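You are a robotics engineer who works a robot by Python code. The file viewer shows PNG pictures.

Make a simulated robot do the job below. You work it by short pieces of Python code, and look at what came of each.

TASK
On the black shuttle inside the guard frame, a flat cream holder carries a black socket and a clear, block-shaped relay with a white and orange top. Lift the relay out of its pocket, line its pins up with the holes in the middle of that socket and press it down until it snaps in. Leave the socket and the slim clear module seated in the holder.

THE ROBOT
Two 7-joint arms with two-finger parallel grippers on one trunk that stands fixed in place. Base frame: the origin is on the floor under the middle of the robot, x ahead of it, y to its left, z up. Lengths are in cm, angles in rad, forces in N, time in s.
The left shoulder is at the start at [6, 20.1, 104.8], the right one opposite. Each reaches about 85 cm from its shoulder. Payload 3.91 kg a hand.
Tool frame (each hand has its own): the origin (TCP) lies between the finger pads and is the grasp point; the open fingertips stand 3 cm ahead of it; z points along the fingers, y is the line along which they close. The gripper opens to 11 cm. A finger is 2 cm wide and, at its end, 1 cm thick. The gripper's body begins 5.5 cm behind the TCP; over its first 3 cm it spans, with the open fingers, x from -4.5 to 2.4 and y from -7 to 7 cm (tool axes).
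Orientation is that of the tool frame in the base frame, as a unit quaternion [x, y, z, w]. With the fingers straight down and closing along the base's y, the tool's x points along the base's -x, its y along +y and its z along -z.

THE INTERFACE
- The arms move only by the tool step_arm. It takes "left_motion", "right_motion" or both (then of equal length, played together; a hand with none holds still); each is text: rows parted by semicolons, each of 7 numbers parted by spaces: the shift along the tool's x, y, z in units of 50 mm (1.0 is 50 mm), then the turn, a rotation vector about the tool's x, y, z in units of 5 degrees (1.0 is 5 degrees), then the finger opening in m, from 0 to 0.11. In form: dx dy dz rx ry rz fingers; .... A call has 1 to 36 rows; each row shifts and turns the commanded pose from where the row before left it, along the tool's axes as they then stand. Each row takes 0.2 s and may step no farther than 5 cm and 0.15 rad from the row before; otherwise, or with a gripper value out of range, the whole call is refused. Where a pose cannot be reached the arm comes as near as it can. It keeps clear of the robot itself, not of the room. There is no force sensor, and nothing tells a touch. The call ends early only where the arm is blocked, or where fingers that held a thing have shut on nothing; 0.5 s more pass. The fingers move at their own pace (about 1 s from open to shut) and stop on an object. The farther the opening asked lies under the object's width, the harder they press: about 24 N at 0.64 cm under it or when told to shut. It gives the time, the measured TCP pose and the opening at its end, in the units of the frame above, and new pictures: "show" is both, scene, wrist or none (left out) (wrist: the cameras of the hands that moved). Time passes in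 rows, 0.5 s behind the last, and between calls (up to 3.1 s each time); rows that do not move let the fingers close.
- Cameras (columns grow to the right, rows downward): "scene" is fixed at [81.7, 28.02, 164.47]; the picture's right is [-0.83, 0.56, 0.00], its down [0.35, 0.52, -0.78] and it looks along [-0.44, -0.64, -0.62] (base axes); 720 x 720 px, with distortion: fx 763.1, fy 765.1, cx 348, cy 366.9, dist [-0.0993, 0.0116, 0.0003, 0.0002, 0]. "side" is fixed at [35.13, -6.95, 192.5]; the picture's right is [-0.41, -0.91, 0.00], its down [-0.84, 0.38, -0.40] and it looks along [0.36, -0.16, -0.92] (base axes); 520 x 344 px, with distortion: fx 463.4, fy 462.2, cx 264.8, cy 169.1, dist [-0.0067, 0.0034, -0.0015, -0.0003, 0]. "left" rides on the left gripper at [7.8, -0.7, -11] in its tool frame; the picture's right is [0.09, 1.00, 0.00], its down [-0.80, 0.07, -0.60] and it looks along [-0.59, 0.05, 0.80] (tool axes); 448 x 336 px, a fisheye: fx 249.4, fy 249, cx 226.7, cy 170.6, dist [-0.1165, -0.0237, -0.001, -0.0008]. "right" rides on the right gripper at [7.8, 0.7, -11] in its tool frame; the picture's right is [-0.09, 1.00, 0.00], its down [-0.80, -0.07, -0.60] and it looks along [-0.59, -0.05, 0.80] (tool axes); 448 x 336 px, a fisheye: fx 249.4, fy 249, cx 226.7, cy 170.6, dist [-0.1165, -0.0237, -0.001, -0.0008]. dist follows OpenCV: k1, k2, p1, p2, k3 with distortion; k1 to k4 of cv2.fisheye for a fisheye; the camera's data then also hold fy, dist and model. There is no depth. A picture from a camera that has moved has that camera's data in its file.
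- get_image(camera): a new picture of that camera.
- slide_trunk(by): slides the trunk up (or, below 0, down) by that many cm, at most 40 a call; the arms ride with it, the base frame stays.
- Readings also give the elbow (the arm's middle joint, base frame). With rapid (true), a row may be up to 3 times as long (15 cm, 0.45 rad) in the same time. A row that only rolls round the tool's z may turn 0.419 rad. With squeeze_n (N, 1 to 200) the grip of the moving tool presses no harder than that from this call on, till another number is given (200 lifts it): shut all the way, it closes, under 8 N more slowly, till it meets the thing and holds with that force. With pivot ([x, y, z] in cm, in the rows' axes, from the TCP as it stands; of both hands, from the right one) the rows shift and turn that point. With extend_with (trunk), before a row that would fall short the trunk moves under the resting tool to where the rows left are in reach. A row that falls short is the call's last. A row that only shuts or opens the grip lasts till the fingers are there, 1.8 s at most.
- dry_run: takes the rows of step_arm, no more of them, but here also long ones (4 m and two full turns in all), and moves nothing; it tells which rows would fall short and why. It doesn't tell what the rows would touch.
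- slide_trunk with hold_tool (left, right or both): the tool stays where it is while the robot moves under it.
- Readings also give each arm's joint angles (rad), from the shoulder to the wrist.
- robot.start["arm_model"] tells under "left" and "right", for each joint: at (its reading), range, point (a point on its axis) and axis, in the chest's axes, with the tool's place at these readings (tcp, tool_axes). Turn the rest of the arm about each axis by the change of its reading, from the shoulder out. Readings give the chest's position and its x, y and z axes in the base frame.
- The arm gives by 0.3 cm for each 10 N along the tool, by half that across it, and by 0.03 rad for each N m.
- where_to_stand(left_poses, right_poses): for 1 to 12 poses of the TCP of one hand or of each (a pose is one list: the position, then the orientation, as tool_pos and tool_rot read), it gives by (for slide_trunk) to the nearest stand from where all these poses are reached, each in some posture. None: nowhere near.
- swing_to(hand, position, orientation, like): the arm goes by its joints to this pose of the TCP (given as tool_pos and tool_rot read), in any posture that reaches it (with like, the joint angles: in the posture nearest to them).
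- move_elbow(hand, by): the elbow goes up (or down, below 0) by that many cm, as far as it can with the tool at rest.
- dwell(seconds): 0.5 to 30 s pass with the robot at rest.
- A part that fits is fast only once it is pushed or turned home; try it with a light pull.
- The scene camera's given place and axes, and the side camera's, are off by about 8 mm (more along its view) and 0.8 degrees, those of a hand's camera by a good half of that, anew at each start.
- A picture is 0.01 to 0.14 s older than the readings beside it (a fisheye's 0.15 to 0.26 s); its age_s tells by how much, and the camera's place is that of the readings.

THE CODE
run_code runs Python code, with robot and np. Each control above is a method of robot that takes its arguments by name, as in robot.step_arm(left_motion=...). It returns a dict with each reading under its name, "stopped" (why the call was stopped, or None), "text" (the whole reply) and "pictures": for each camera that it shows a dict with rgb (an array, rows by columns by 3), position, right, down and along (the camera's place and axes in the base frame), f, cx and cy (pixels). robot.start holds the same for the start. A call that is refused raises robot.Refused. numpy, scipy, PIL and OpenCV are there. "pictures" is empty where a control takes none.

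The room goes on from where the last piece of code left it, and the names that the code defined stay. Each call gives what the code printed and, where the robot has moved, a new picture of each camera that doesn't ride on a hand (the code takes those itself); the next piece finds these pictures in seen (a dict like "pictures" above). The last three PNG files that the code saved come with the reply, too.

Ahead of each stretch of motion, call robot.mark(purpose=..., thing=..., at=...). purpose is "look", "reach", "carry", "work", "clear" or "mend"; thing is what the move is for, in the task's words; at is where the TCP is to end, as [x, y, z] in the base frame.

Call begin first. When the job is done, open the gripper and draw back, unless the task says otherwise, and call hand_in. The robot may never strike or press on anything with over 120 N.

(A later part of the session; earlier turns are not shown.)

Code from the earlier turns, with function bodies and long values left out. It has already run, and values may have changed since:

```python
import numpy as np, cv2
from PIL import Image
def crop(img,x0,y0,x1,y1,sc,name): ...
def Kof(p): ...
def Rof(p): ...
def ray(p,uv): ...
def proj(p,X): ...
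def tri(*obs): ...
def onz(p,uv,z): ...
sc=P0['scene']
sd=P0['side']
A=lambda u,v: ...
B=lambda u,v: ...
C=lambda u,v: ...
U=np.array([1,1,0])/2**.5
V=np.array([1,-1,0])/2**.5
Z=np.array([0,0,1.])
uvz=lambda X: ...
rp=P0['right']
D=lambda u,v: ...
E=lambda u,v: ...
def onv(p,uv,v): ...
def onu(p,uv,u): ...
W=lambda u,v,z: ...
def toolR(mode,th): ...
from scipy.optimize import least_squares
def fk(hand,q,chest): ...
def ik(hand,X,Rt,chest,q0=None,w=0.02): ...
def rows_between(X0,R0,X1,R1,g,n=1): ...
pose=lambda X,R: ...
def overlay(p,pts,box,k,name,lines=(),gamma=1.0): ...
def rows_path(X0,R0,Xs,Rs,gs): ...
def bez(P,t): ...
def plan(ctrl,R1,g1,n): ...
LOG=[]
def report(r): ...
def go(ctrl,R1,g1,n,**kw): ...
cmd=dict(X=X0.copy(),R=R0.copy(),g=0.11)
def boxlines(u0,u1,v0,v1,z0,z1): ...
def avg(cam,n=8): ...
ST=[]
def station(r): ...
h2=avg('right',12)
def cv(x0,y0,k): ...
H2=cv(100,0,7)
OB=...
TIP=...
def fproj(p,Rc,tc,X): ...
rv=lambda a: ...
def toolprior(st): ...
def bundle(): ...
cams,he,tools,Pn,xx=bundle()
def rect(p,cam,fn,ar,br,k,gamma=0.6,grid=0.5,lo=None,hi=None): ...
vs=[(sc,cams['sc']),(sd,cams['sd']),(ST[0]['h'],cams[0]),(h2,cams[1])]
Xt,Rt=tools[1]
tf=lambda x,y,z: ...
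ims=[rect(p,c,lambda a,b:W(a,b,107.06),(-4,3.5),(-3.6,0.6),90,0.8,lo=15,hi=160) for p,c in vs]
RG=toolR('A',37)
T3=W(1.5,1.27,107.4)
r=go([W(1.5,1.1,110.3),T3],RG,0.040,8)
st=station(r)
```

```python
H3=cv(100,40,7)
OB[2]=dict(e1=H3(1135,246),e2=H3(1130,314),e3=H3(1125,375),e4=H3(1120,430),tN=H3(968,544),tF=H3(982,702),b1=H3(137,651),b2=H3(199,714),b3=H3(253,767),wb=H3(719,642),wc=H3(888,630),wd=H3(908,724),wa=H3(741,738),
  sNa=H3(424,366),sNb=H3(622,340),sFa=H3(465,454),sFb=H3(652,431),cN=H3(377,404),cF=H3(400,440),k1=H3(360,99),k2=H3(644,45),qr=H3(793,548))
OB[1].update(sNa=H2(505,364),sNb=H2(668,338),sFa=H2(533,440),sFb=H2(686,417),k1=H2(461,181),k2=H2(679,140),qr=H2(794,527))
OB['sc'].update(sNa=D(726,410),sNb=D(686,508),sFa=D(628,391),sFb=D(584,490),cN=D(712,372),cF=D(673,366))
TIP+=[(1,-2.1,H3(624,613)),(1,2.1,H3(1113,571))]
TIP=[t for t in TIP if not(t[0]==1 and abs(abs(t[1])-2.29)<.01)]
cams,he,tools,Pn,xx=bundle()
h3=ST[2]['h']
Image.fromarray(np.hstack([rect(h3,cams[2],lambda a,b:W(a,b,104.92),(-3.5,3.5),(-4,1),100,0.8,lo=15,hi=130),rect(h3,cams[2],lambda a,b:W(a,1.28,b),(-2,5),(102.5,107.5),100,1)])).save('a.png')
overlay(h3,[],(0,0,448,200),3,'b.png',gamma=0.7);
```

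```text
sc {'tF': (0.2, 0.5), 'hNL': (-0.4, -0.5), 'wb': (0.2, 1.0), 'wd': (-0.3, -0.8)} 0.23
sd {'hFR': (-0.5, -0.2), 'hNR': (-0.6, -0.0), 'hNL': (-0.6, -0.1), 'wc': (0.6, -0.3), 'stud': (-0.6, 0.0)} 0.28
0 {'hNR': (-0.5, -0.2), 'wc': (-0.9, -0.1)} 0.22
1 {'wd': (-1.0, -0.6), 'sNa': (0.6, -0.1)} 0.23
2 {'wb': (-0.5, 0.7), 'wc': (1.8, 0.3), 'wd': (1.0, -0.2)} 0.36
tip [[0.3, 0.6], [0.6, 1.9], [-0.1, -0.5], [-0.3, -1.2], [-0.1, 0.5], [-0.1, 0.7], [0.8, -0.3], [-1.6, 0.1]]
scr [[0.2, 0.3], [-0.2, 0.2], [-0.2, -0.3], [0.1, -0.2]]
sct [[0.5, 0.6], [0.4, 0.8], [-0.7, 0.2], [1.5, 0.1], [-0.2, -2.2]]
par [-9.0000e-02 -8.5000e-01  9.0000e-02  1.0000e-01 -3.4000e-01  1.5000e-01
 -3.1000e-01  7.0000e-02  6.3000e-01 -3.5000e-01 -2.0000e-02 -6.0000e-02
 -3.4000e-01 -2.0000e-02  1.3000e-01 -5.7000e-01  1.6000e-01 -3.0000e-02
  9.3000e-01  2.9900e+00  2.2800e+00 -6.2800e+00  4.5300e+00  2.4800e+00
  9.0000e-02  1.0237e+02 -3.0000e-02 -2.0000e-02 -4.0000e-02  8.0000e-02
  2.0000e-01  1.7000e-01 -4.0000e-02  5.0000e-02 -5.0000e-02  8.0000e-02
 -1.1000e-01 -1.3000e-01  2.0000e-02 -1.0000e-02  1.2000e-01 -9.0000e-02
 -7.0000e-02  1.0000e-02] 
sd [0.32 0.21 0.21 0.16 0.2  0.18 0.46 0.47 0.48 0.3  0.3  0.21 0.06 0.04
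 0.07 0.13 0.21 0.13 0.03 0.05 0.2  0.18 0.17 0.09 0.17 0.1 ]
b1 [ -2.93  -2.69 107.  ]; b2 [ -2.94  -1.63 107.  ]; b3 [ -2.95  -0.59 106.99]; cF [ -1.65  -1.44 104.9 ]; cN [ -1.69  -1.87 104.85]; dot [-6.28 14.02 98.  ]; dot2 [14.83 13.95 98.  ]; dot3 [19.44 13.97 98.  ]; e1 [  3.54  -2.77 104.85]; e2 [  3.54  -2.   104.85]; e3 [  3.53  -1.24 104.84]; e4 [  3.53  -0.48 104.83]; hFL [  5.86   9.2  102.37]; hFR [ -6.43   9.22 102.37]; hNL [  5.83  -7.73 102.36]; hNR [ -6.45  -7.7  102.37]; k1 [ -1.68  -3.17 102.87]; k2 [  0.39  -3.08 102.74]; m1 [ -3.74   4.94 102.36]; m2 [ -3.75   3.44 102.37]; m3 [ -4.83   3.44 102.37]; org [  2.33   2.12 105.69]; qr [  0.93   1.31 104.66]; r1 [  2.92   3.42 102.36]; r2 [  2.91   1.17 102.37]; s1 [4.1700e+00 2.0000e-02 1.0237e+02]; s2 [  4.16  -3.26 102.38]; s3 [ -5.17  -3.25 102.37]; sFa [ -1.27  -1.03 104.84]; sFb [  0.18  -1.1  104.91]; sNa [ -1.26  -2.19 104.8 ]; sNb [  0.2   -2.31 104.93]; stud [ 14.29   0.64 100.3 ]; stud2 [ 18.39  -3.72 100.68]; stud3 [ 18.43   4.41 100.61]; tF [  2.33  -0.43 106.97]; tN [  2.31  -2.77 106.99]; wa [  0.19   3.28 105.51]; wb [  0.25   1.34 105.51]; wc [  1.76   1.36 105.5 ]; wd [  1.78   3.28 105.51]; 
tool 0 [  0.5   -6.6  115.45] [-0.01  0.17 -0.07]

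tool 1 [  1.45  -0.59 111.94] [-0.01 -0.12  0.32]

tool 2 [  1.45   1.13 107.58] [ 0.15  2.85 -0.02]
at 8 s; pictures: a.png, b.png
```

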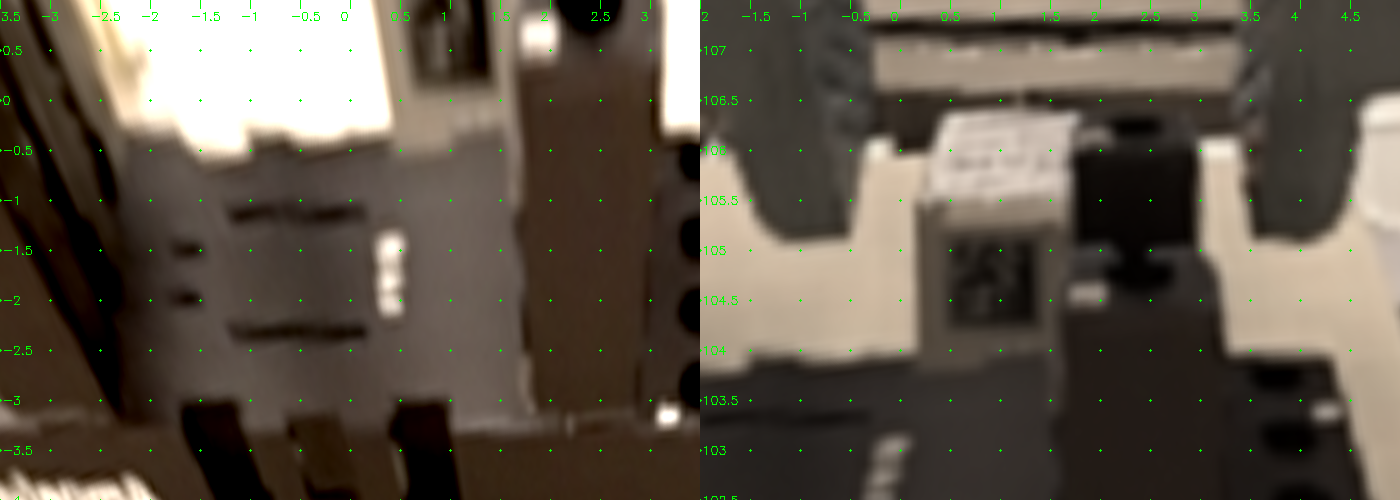

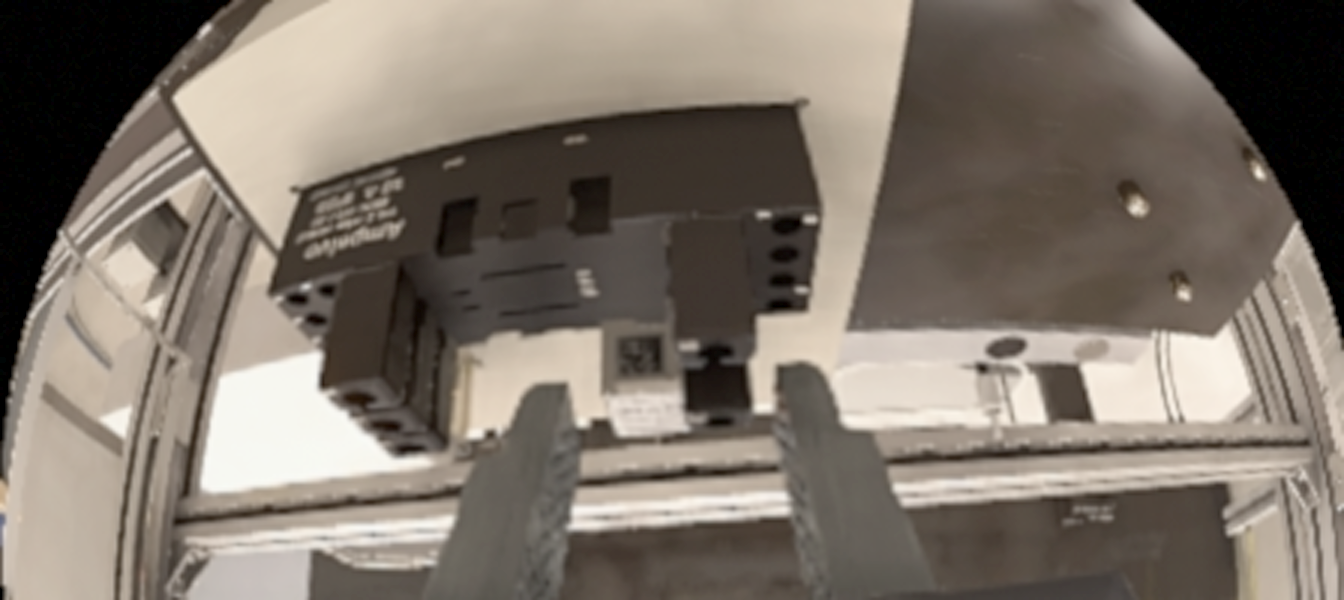

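```python
H3b=cv(0,0,3)
OB[2].update(s3=H3b(296,189),s2=H3b(803,102),hNR=H3b(171,96),stud=H3b(1135,201),stud3=H3b(1182,288),dot2=H3b(1007,347),dot3=H3b(1093,349))
for k in (0,1,2):
    OB[k].pop('wc',None);OB[k].pop('wd',None)
T4=cmd['X']+U*0.06+V*0.12-Z*0.23
robot.mark(purpose='reach',thing='relay',at=[float(x) for x in T4])
rows=plan([T4],RG,0.034,2)+';0 0 0 0 0 0 0.031;0 0 0 0 0 0 0.0'
r=robot.step_arm(right_motion=rows);cmd.update(X=T4,g=0.0);report(r);LOG.append(r);st=station(r)
print(uvz(toolprior(st)[0]))
overlay(st['h'],[],(90,25,290,180),7,'b.png',gamma=0.6)
overlay(st['sc'],[],(60,440,230,610),6,'c.png',gamma=0.8);
```

```text
stopped None | uvz [  1.64   1.32 107.34] cmd [  1.56   1.39 107.17] rot err(deg,tool) [ 0.39  0.12 -0.  ] w 2.63 q [-0.066, 1.068, 0.478, 0.562, -1.326, 1.372, 1.115] chest [0.21, -0.09, 104.74]
[  1.58   1.34 107.3 ]
at 10 s; pictures: scene, side, b.png, c.png
```

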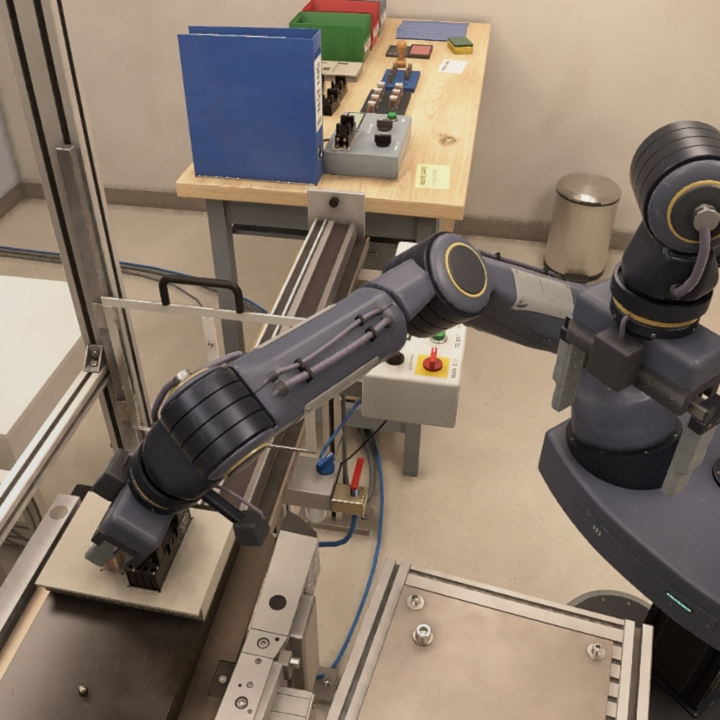

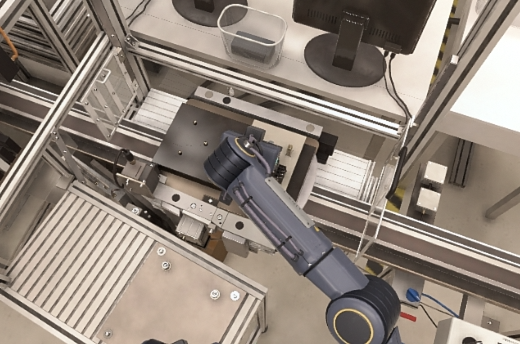

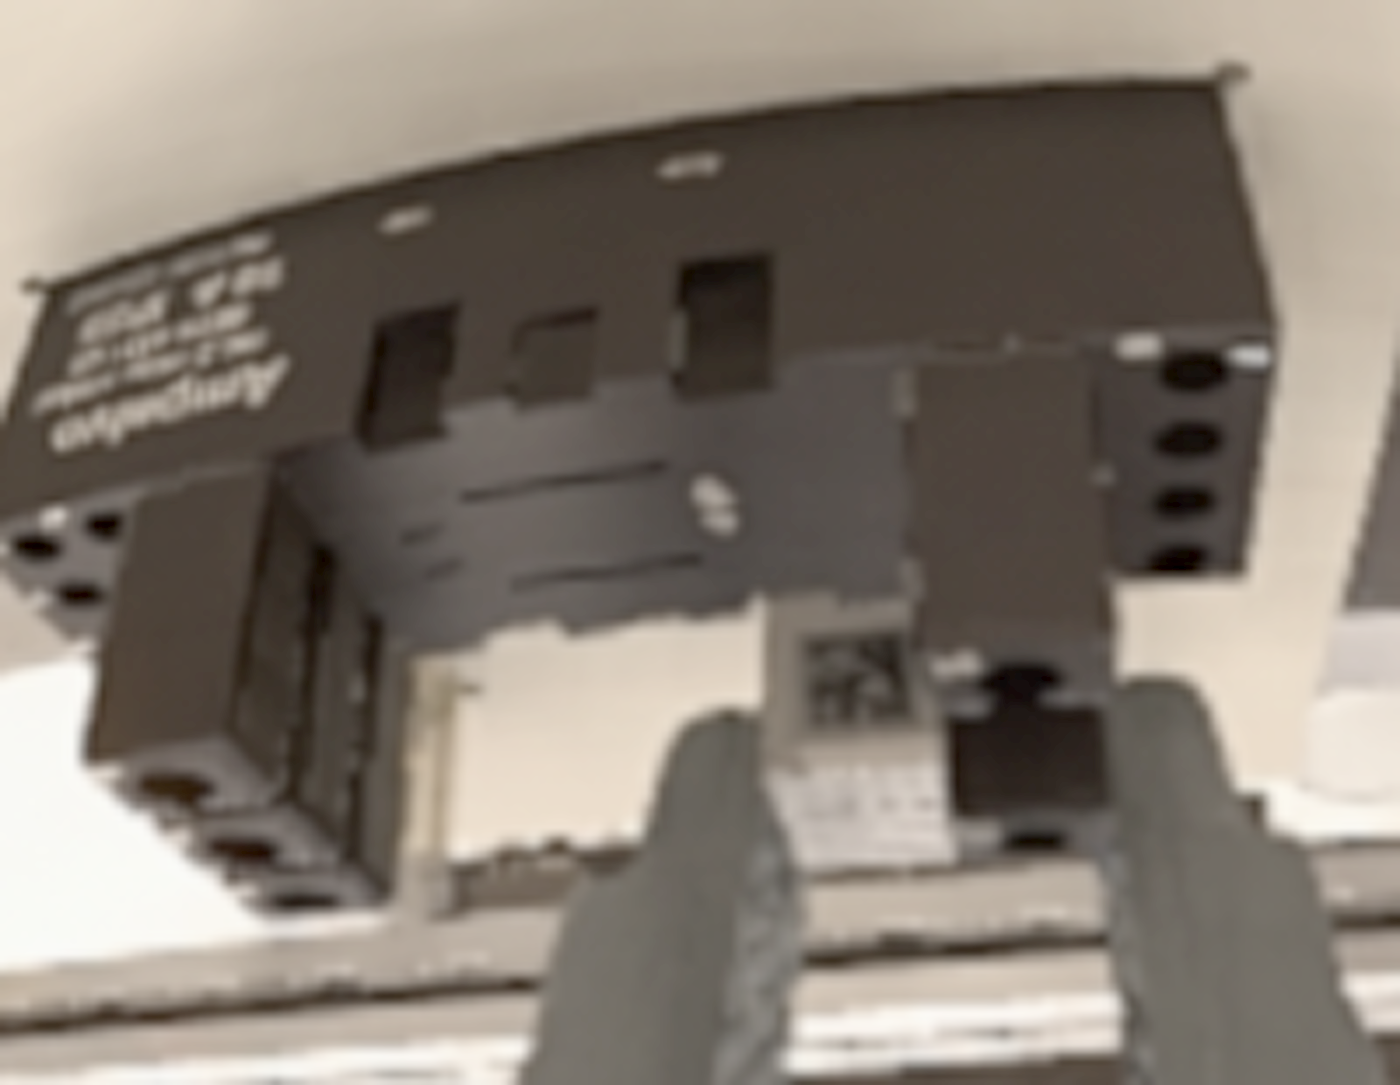

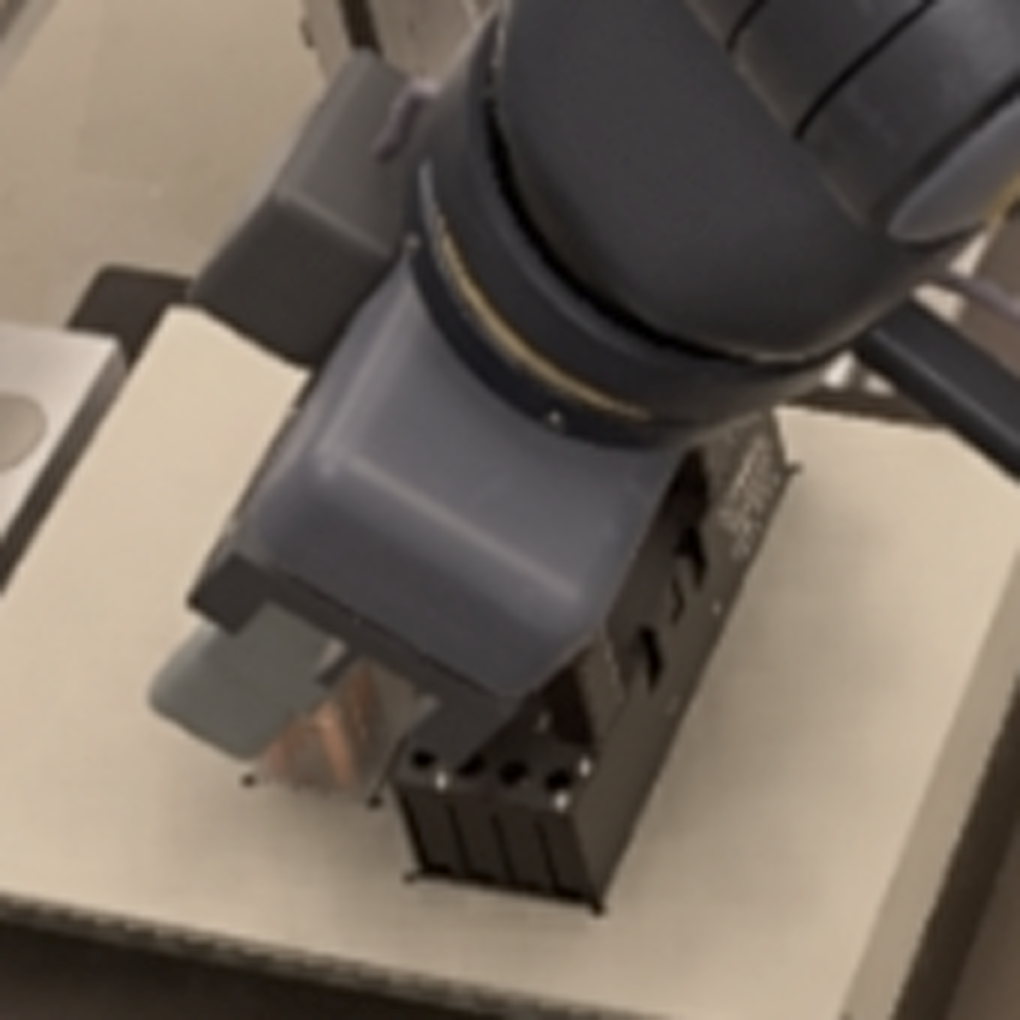

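```python
H4=cv(90,25,7)
OB[3]=dict(s3=H4(34,288),s2=H4(1232,73),e1=H4(1195,371),e2=H4(1190,440),e3=H4(1183,502),e4=H4(1177,558),tN=H4(1021,682),tF=H4(1034,839),b1=H4(175,786),b2=H4(240,850),b3=H4(298,903),k1=H4(406,219),k2=H4(692,165),sNa=H4(462,497),sNb=H4(668,467),sFa=H4(510,586),sFb=H4(703,560))
T5=W(-0.55,0.6,112.3)
ctrl=[T4+Z*2.5,T4+Z*4.8,T5]
d=robot.dry_run(right_motion=plan(ctrl,RG,0.0,12))['text'];print(d)
if 'every row' in d:
    robot.mark(purpose='carry',thing='relay',at=[float(x) for x in W(-0.55,-2.55,111.3)])
    r=go(ctrl,RG,0.0,12);st=station(r)
    print(uvz(toolprior(st)[0]))
    overlay(st['h'],[],(130,0,320,150),7,'b.png',gamma=0.6)
    overlay(st['sc'],[],(60,440,230,610),6,'c.png',gamma=0.8);
```

```text
every row is in reach
stopped None | uvz [ -0.55   0.51 112.39] cmd [ -0.55   0.6  112.3 ] rot err(deg,tool) [ 0.21  0.05 -0.05] w 2.63 q [-0.063, 0.974, 0.534, 0.593, -1.34, 1.449, 1.079] chest [0.2, -0.1, 104.73]
[ -0.57   0.52 112.39]
at 12 s; pictures: scene, side, b.png, c.png
```

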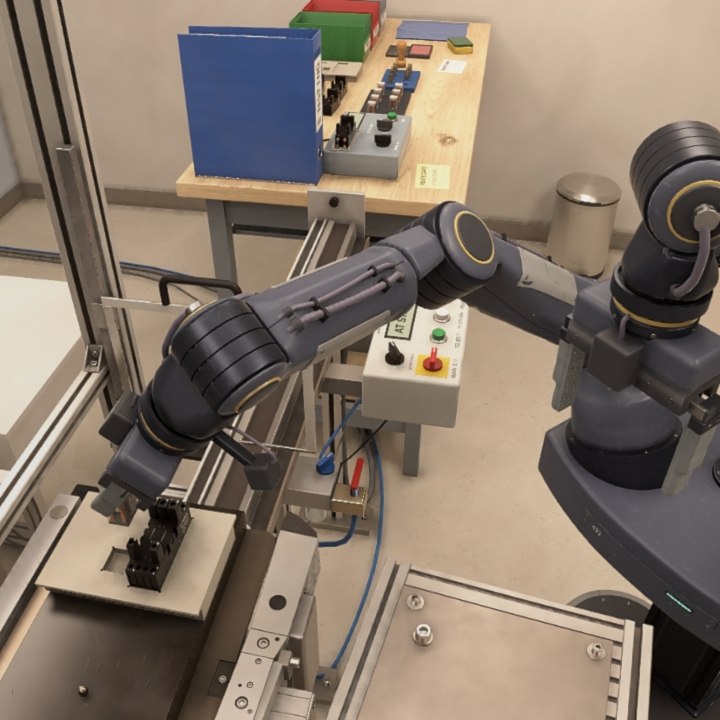

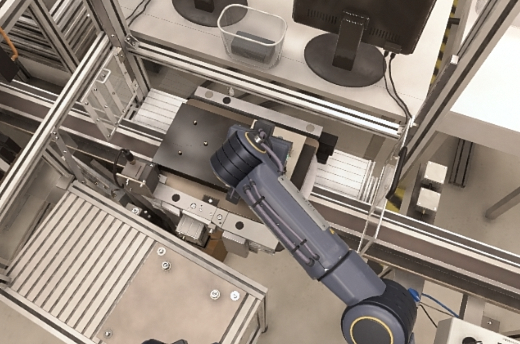

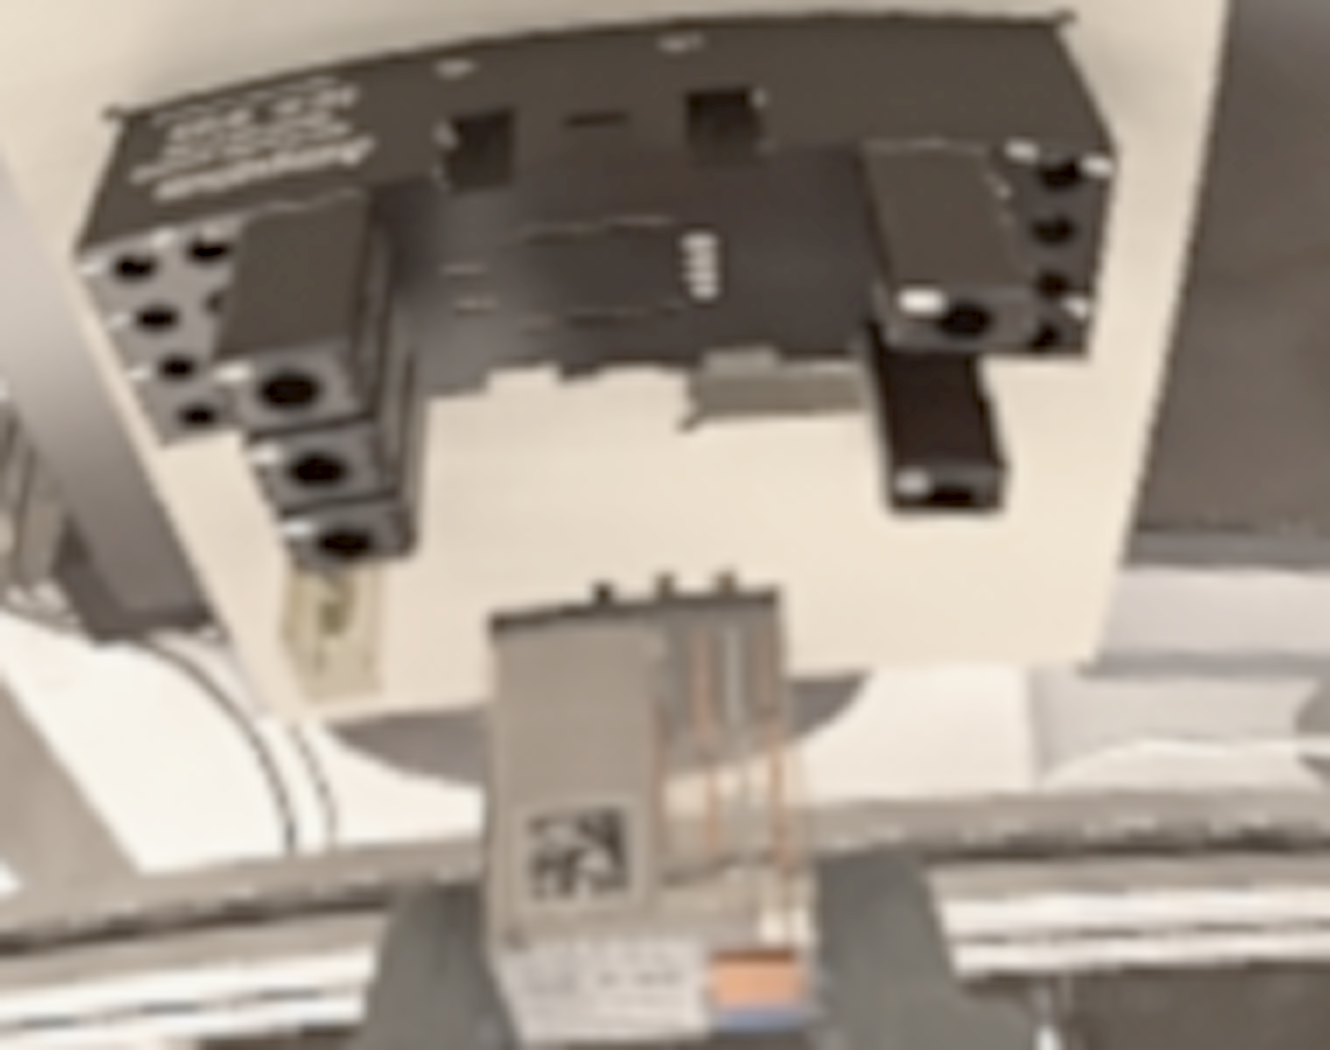

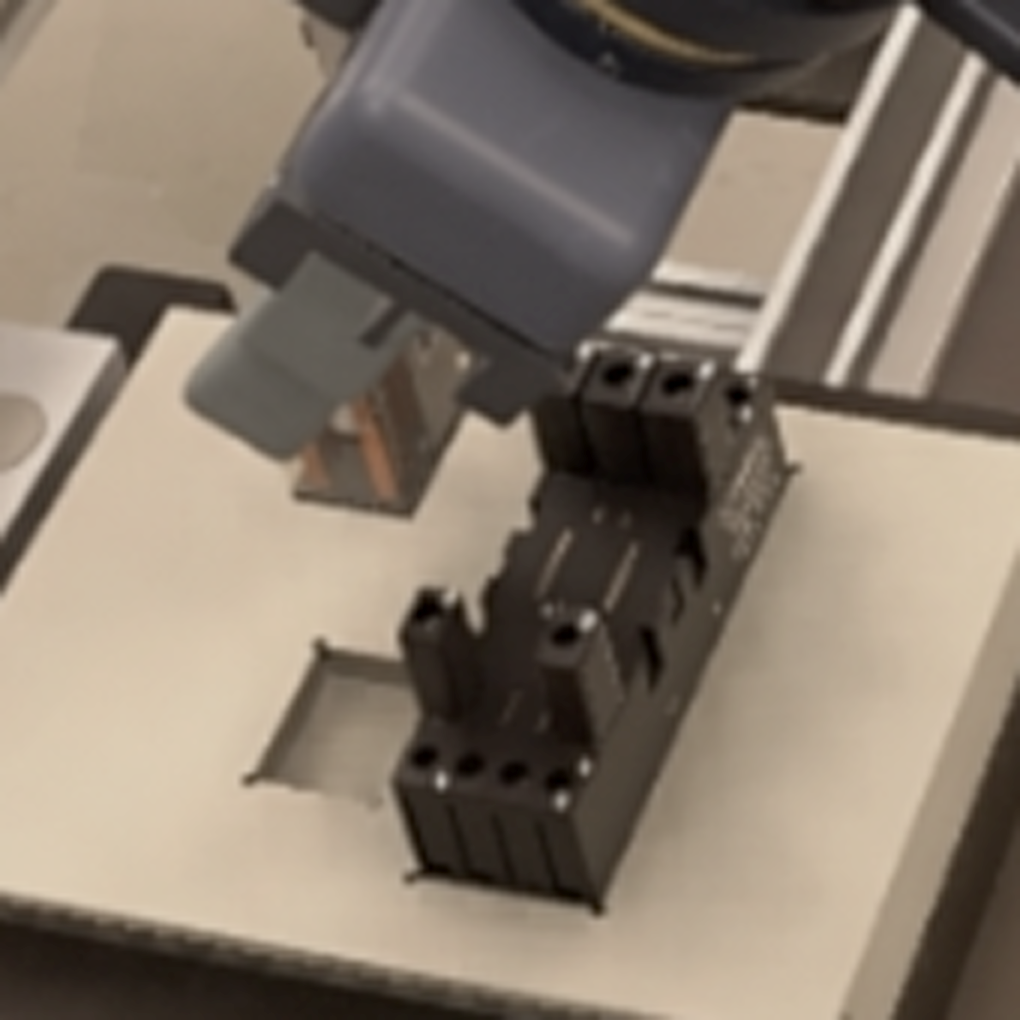

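```python
H5=cv(130,0,7);S5=cv(60,440,6)
OB[4]=dict(s3=H5(114,114),s2=H5(1064,18),e1=H5(1060,173),e2=H5(1054,230),e3=H5(1049,284),tN=H5(966,318),tF=H5(948,493),b1=H5(288,390),b2=H5(319,470),b3=H5(347,541),k1=H5(455,68),k2=H5(682,43),r3=H5(689,424),cN=H5(464,268),cF=H5(474,304),hFL=H5(1094,657))
OB['sc'].update(r3=S5(320,647))
cams,he,tools,Pn,xx=bundle()
h5=ST[4]['h'];s5=avg('scene',10)
overlay(h5,[],(185,70,260,155),14,'a.png',gamma=0.9)
overlay(s5,[],(95,485,155,535),18,'b.png',gamma=0.9)
for k,a,b in [('bot near +u',H5(778,589),S5(411,517))]:
    X,e=tri((dict(h5,position=cams[4][1],right=cams[4][0][:,0],down=cams[4][0][:,1],along=cams[4][0][:,2]),a),(dict(sc,position=cams['sc'][1],right=cams['sc'][0][:,0],down=cams['sc'][0][:,1],along=cams['sc'][0][:,2]),b));print(k,uvz(X),e)
```

```text
sc {'hNL': (-0.4, -0.5), 'wb': (0.2, 0.9), 'stud': (-0.5, -0.4)} 0.22
sd {'hNR': (-0.6, -0.0), 'hNL': (-0.5, -0.1), 'stud': (-0.5, -0.0)} 0.26
0 {'hNR': (-0.6, -0.2)} 0.2
1 {'stud3': (-0.5, -0.1)} 0.17
2 {'wb': (-0.3, 0.7), 'sNa': (-0.5, 0.1), 'stud3': (0.5, 0.3)} 0.22
3 {} 0.12
4 {'b3': (-0.5, -0.0)} 0.21
tip [[0.3, 0.5], [0.6, 1.9], [-0.1, -0.4], [-0.3, -1.2], [-0.1, 0.5], [-0.1, 0.6], [0.8, -0.3], [-1.6, 0.1]]
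scr [[0.2, 0.4], [-0.2, 0.3], [-0.2, -0.3], [0.1, -0.2]]
sct [[0.7, 0.6], [0.6, 0.8], [-0.7, 0.0], [1.4, -0.0], [-0.2, -2.3]]
par [-2.3000e-01 -7.4000e-01  8.0000e-02  3.0000e-02 -4.2000e-01  2.3000e-01
 -4.2000e-01  9.0000e-02  6.7000e-01 -4.0000e-01 -6.0000e-02  3.0000e-02
 -3.1000e-01 -1.0000e-02  1.4000e-01 -5.7000e-01  6.0000e-02  0.0000e+00
  9.2000e-01  2.9900e+00  2.2800e+00 -6.2700e+00  4.5400e+00  2.4900e+00
  1.3000e-01  1.0233e+02 -4.0000e-02 -2.0000e-02 -4.0000e-02  7.0000e-02
  2.1000e-01  2.6000e-01 -4.0000e-02  4.0000e-02 -5.0000e-02  8.0000e-02
 -1.1000e-01 -4.0000e-02  3.0000e-02 -4.0000e-02  1.1000e-01 -1.9000e-01
 -1.0000e-02 -1.3000e-01 -2.0000e-02  0.0000e+00 -2.0000e-02  0.0000e+00
  1.0000e-02 -3.0000e-02  2.0000e-02  2.0000e-02  4.0000e-02  1.0000e-01
 -1.1000e-01  1.0000e-02] 
sd [0.3  0.2  0.19 0.15 0.19 0.17 0.45 0.46 0.47 0.29 0.29 0.2  0.05 0.04
 0.07 0.12 0.17 0.13 0.03 0.05 0.19 0.18 0.16 0.09 0.16 0.08]
b1 [ -2.94  -2.66 106.98]; b2 [ -2.95  -1.61 106.99]; b3 [ -2.95  -0.57 106.99]; cF [ -1.69  -1.38 104.85]; cN [ -1.72  -1.84 104.81]; dot [-6.26 14.07 98.03]; dot2 [14.85 13.97 98.03]; dot3 [19.48 13.97 98.03]; e1 [  3.54  -2.76 104.84]; e2 [  3.54  -1.98 104.84]; e3 [  3.53  -1.22 104.83]; e4 [  3.52  -0.46 104.82]; hFL [  5.85   9.25 102.33]; hFR [ -6.45   9.28 102.34]; hNL [  5.82  -7.71 102.33]; hNR [ -6.48  -7.67 102.34]; k1 [ -1.71  -3.09 102.78]; k2 [  0.4   -3.12 102.81]; m1 [ -3.76   5.   102.33]; m2 [ -3.77   3.49 102.34]; m3 [ -4.85   3.5  102.33]; org [  2.33   2.14 105.68]; qr [  0.92   1.31 104.67]; r1 [  2.91   3.46 102.33]; r2 [  2.9    1.21 102.34]; r3 [  0.11   3.43 102.33]; s1 [4.1600e+00 6.0000e-02 1.0234e+02]; s2 [  4.16  -3.23 102.35]; s3 [ -5.18  -3.21 102.34]; sFa [ -1.28  -1.   104.84]; sFb [  0.17  -1.08 104.89];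 sNa [ -1.28  -2.16 104.79]; sNb [  0.19  -2.29 104.91]; stud [ 14.29   0.67 100.29]; stud2 [ 18.39  -3.72 100.68]; stud3 [ 18.53   4.56 100.47]; tF [  2.32  -0.42 106.96]; tN [  2.31  -2.76 106.98]; wa [  0.18   3.31 105.51]; wb [  0.24   1.36 105.5 ]; wc [  1.82   1.38 105.5 ]; wd [  1.83   3.26 105.5 ]; 
tool 0 [  0.48  -6.61 115.45] [-0.07  0.17 -0.15]

tool 1 [  1.45  -0.59 111.94] [-0.07 -0.13  0.25]

tool 2 [  1.44   1.15 107.58] [0.33 2.82 0.02]

tool 3 [  1.57   1.32 107.28] [ 0.26  3.09 -0.05]

tool 4 [ -0.54   0.51 112.42] [0.06 3.03 0.03]
bot near +u [  0.77   0.45 107.28] [0.02 0.02]
at 12 s; pictures: a.png, b.png
```

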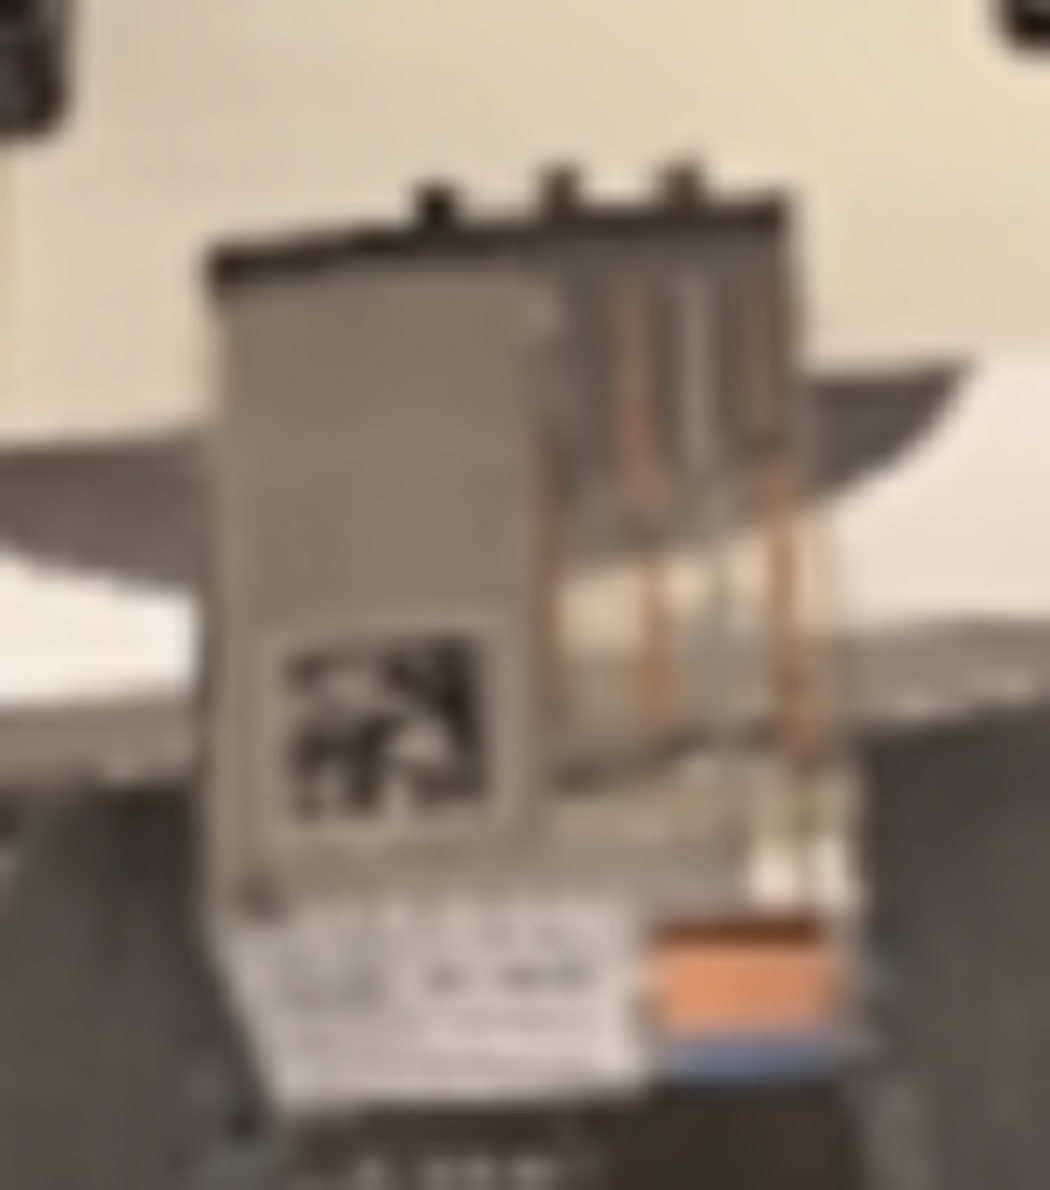

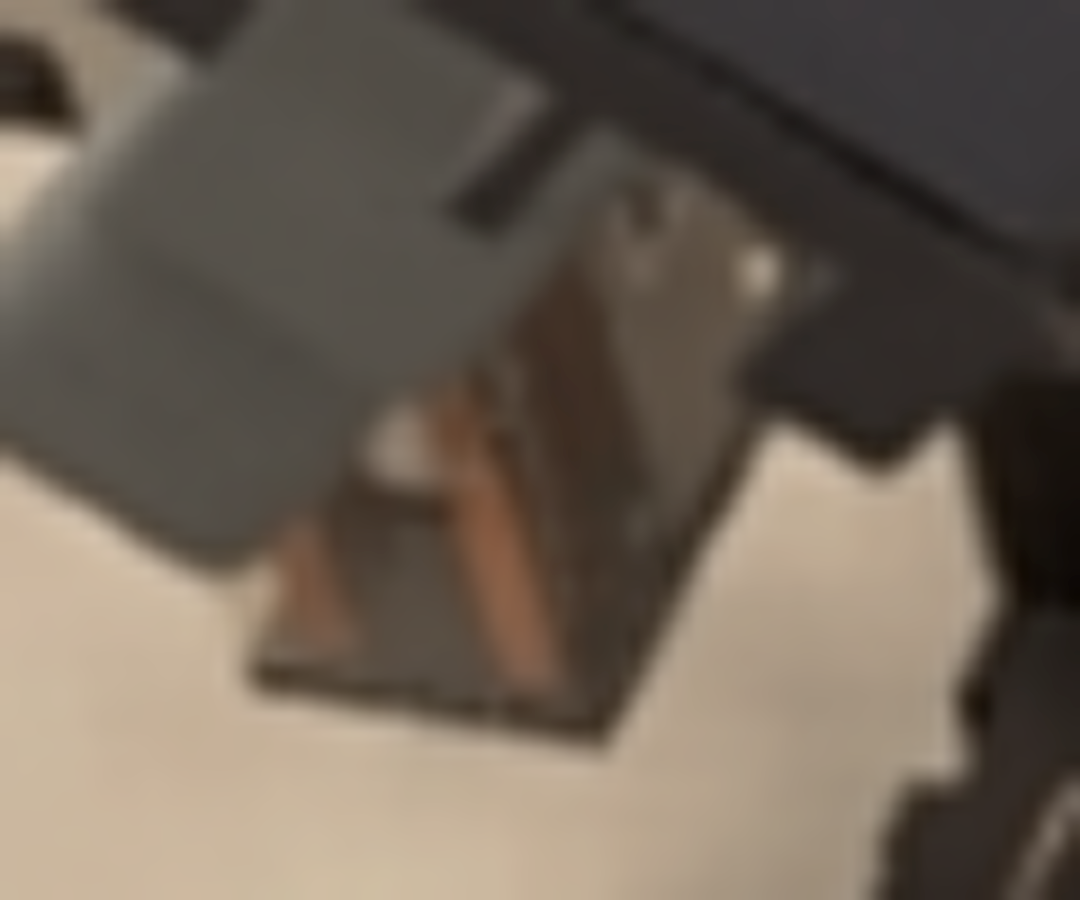

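```python
def cal(p,c): return dict(p,position=c[1],right=c[0][:,0],down=c[0][:,1],along=c[0][:,2])
Q=cv(185,70,14);Qs=cv(95,485,18)
c5=cal(h5,cams[4]);cs=cal(s5,cams['sc'])
Bm=np.array([U,V,Z]).T
def relpt(x,l): return W(*x[:3])+rv(Bm@x[3:6])@(Bm@np.array(l))
def f(x):
    a,b,H=x[6:9];r=[]
    for p,l,uv,sg in[(c5,(a,-b,0),Q(789,190),.3),(c5,(-a,-b,0),Q(207,247),.3),(cs,(a,-b,0),Qs(606,750),.25),(cs,(a,b,0),Qs(248,688),.3),
       (c5,(0.92-1.51,-1.02,H-.83),Q(388,729),.3),(c5,(0.22-1.51,-.96,H),Q(228,935),.7),(c5,(.2-1.51,.97,H),Q(283,1112),.6),(c5,(.31,.96,H),Q(648,1085),.6),(c5,(.31,-.96,H),Q(640,900),.7)]:
        r+=list((proj(p,relpt(x,l))-uv)/sg)
    p0,p1=proj(cs,relpt(x,(a,-b,0))),proj(cs,relpt(x,(-a,-b,0)));d=(p1-p0)/np.linalg.norm(p1-p0);e=Qs(755,450)-p0;r.append((d[0]*e[1]-d[1]*e[0])/.25)
    return np.array(r)
res=least_squares(f,[-.54,1.5,107.3,0,0,0,1.35,1.03,3.3]);xr=res.x;print(xr.round(3),res.fun.round(1),np.sqrt(np.diag(np.linalg.inv(res.jac.T@res.jac))).round(2))
for uv in[Q(436,184),Q(560,166),Q(682,161)]: print(uvz(onv(c5,uv,xr[1]-0.6)))
for k in (1,2,3,4):
    c=cal(ST[k]['h'],cams[k]);print(k,[ (n,uvz(onz(c,OB[k][n],104.85))[:2].tolist()) for n in('sNa','sNb','sFa','sFb','cN','cF') if n in OB[k]])
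print([(n,uvz(onz(cs,OB['sc'][n],104.85))[:2].tolist()) for n in('sNa','sNb','sFa','sFb','cN','cF')])
Image.fromarray(np.hstack([rect(h5,cams[4],lambda a,b:W(a,xr[1]-.6,b),(-3,2),(106,111.5),130,1),rect(h5,cams[4],lambda a,b:W(a,b,104.85),(-3,2),(-4,1.5),130,.8,lo=15,hi=130)])).save('a.png')
```

```text
[ -0.522   1.467 107.258  -0.256  -0.606  -0.129   1.309   1.031   3.458] [ 0.6 -0.6 -0.2 -0.6 -0.6 -0.9  0.2 -0.7  0.4  0.3 -0.1  0.1  0.9  0.2
  0.2 -0.6 -1.3 -0.3  0.1] [0.02 0.02 0.03 0.82 0.35 0.58 0.01 0.02 0.03]
[ -0.82   0.87 106.72]
[ -0.24   0.87 106.68]
[  0.32   0.87 106.71]
1 [('sNa', [-1.28, -2.23]), ('sNb', [0.2, -2.22]), ('sFa', [-1.3, -1.01]), ('sFb', [0.17, -1.0])]
2 [('sNa', [-1.23, -2.24]), ('sNb', [0.16, -2.2]), ('sFa', [-1.27, -1.04]), ('sFb', [0.14, -1.01]), ('cN', [-1.69, -1.87]), ('cF', [-1.68, -1.36])]
3 [('sNa', [-1.26, -2.22]), ('sNb', [0.16, -2.21]), ('sFa', [-1.28, -1.01]), ('sFb', [0.16, -1.01])]
4 [('cN', [-1.72, -1.9]), ('cF', [-1.71, -1.39])]
[('sNa', [-1.21, -2.2]), ('sNb', [0.16, -2.27]), ('sFa', [-1.24, -1.03]), ('sFb', [0.15, -1.07]), ('cN', [-1.68, -1.85]), ('cF', [-1.68, -1.39])]
at 12 s; pictures: a.png
```

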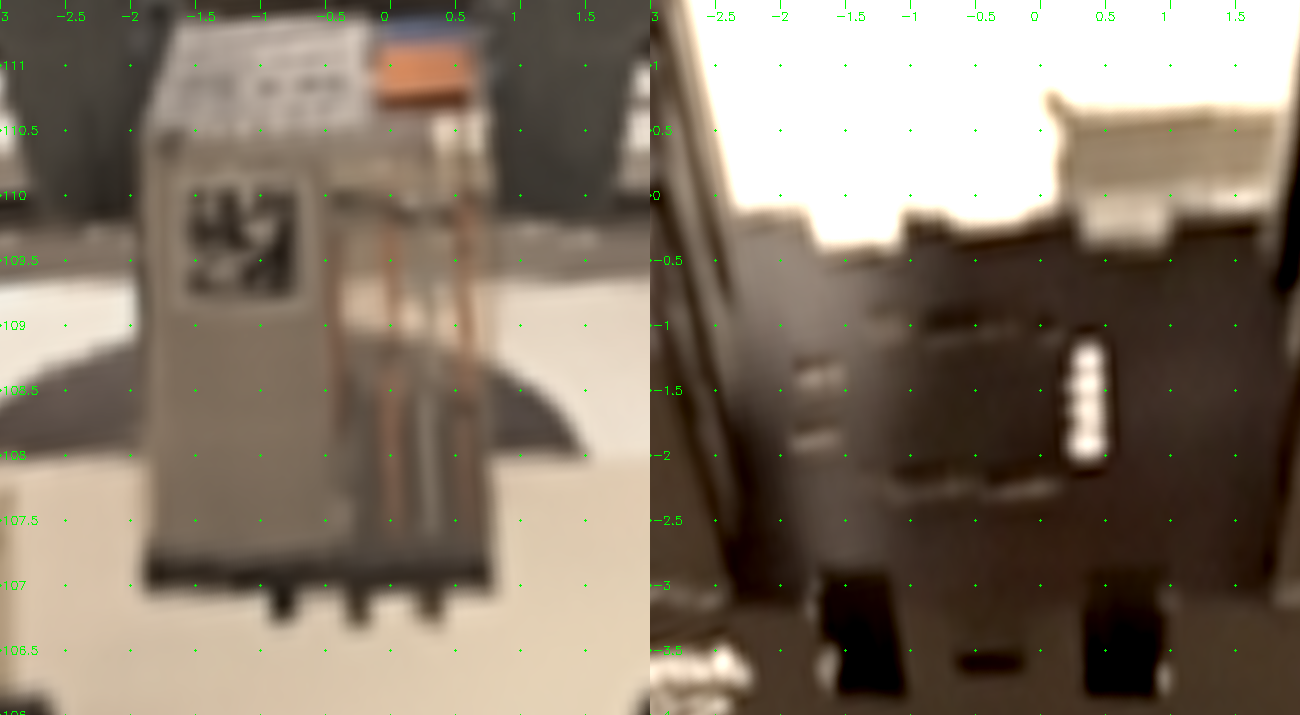

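```python
REL={'t':tools[4][1].T@(W(*xr[:3])-tools[4][0]),'R':tools[4][1].T@rv(Bm@xr[3:6])}
PINS=[tools[4][1].T@(onv(c5,uv,xr[1]-0.6)-tools[4][0]) for uv in[Q(436,184),Q(560,166),Q(682,161)]]
T6=T5-U*0.29-V*3.10-Z*1.55
robot.mark(purpose='carry',thing='relay',at=[float(x) for x in T6])
r=go([T5-V*2.9-U*0.1-Z*0.2,T6],RG,0.0,9);st=station(r)
print(uvz(toolprior(st)[0]))
overlay(st['h'],[],(130,10,320,160),7,'b.png',gamma=0.6)
overlay(st['sc'],[],(60,440,230,610),6,'c.png',gamma=0.8);
```

```text
stopped None | uvz [ -0.87  -2.78 110.78] cmd [ -0.84  -2.5  110.75] rot err(deg,tool) [ 0.21  0.05 -0.05] w 2.63 q [-0.042, 0.892, 0.527, 0.826, -1.33, 1.421, 1.232] chest [0.2, -0.09, 104.73]
[ -0.88  -2.69 110.84]
at 14 s; pictures: scene, side, b.png, c.png
```

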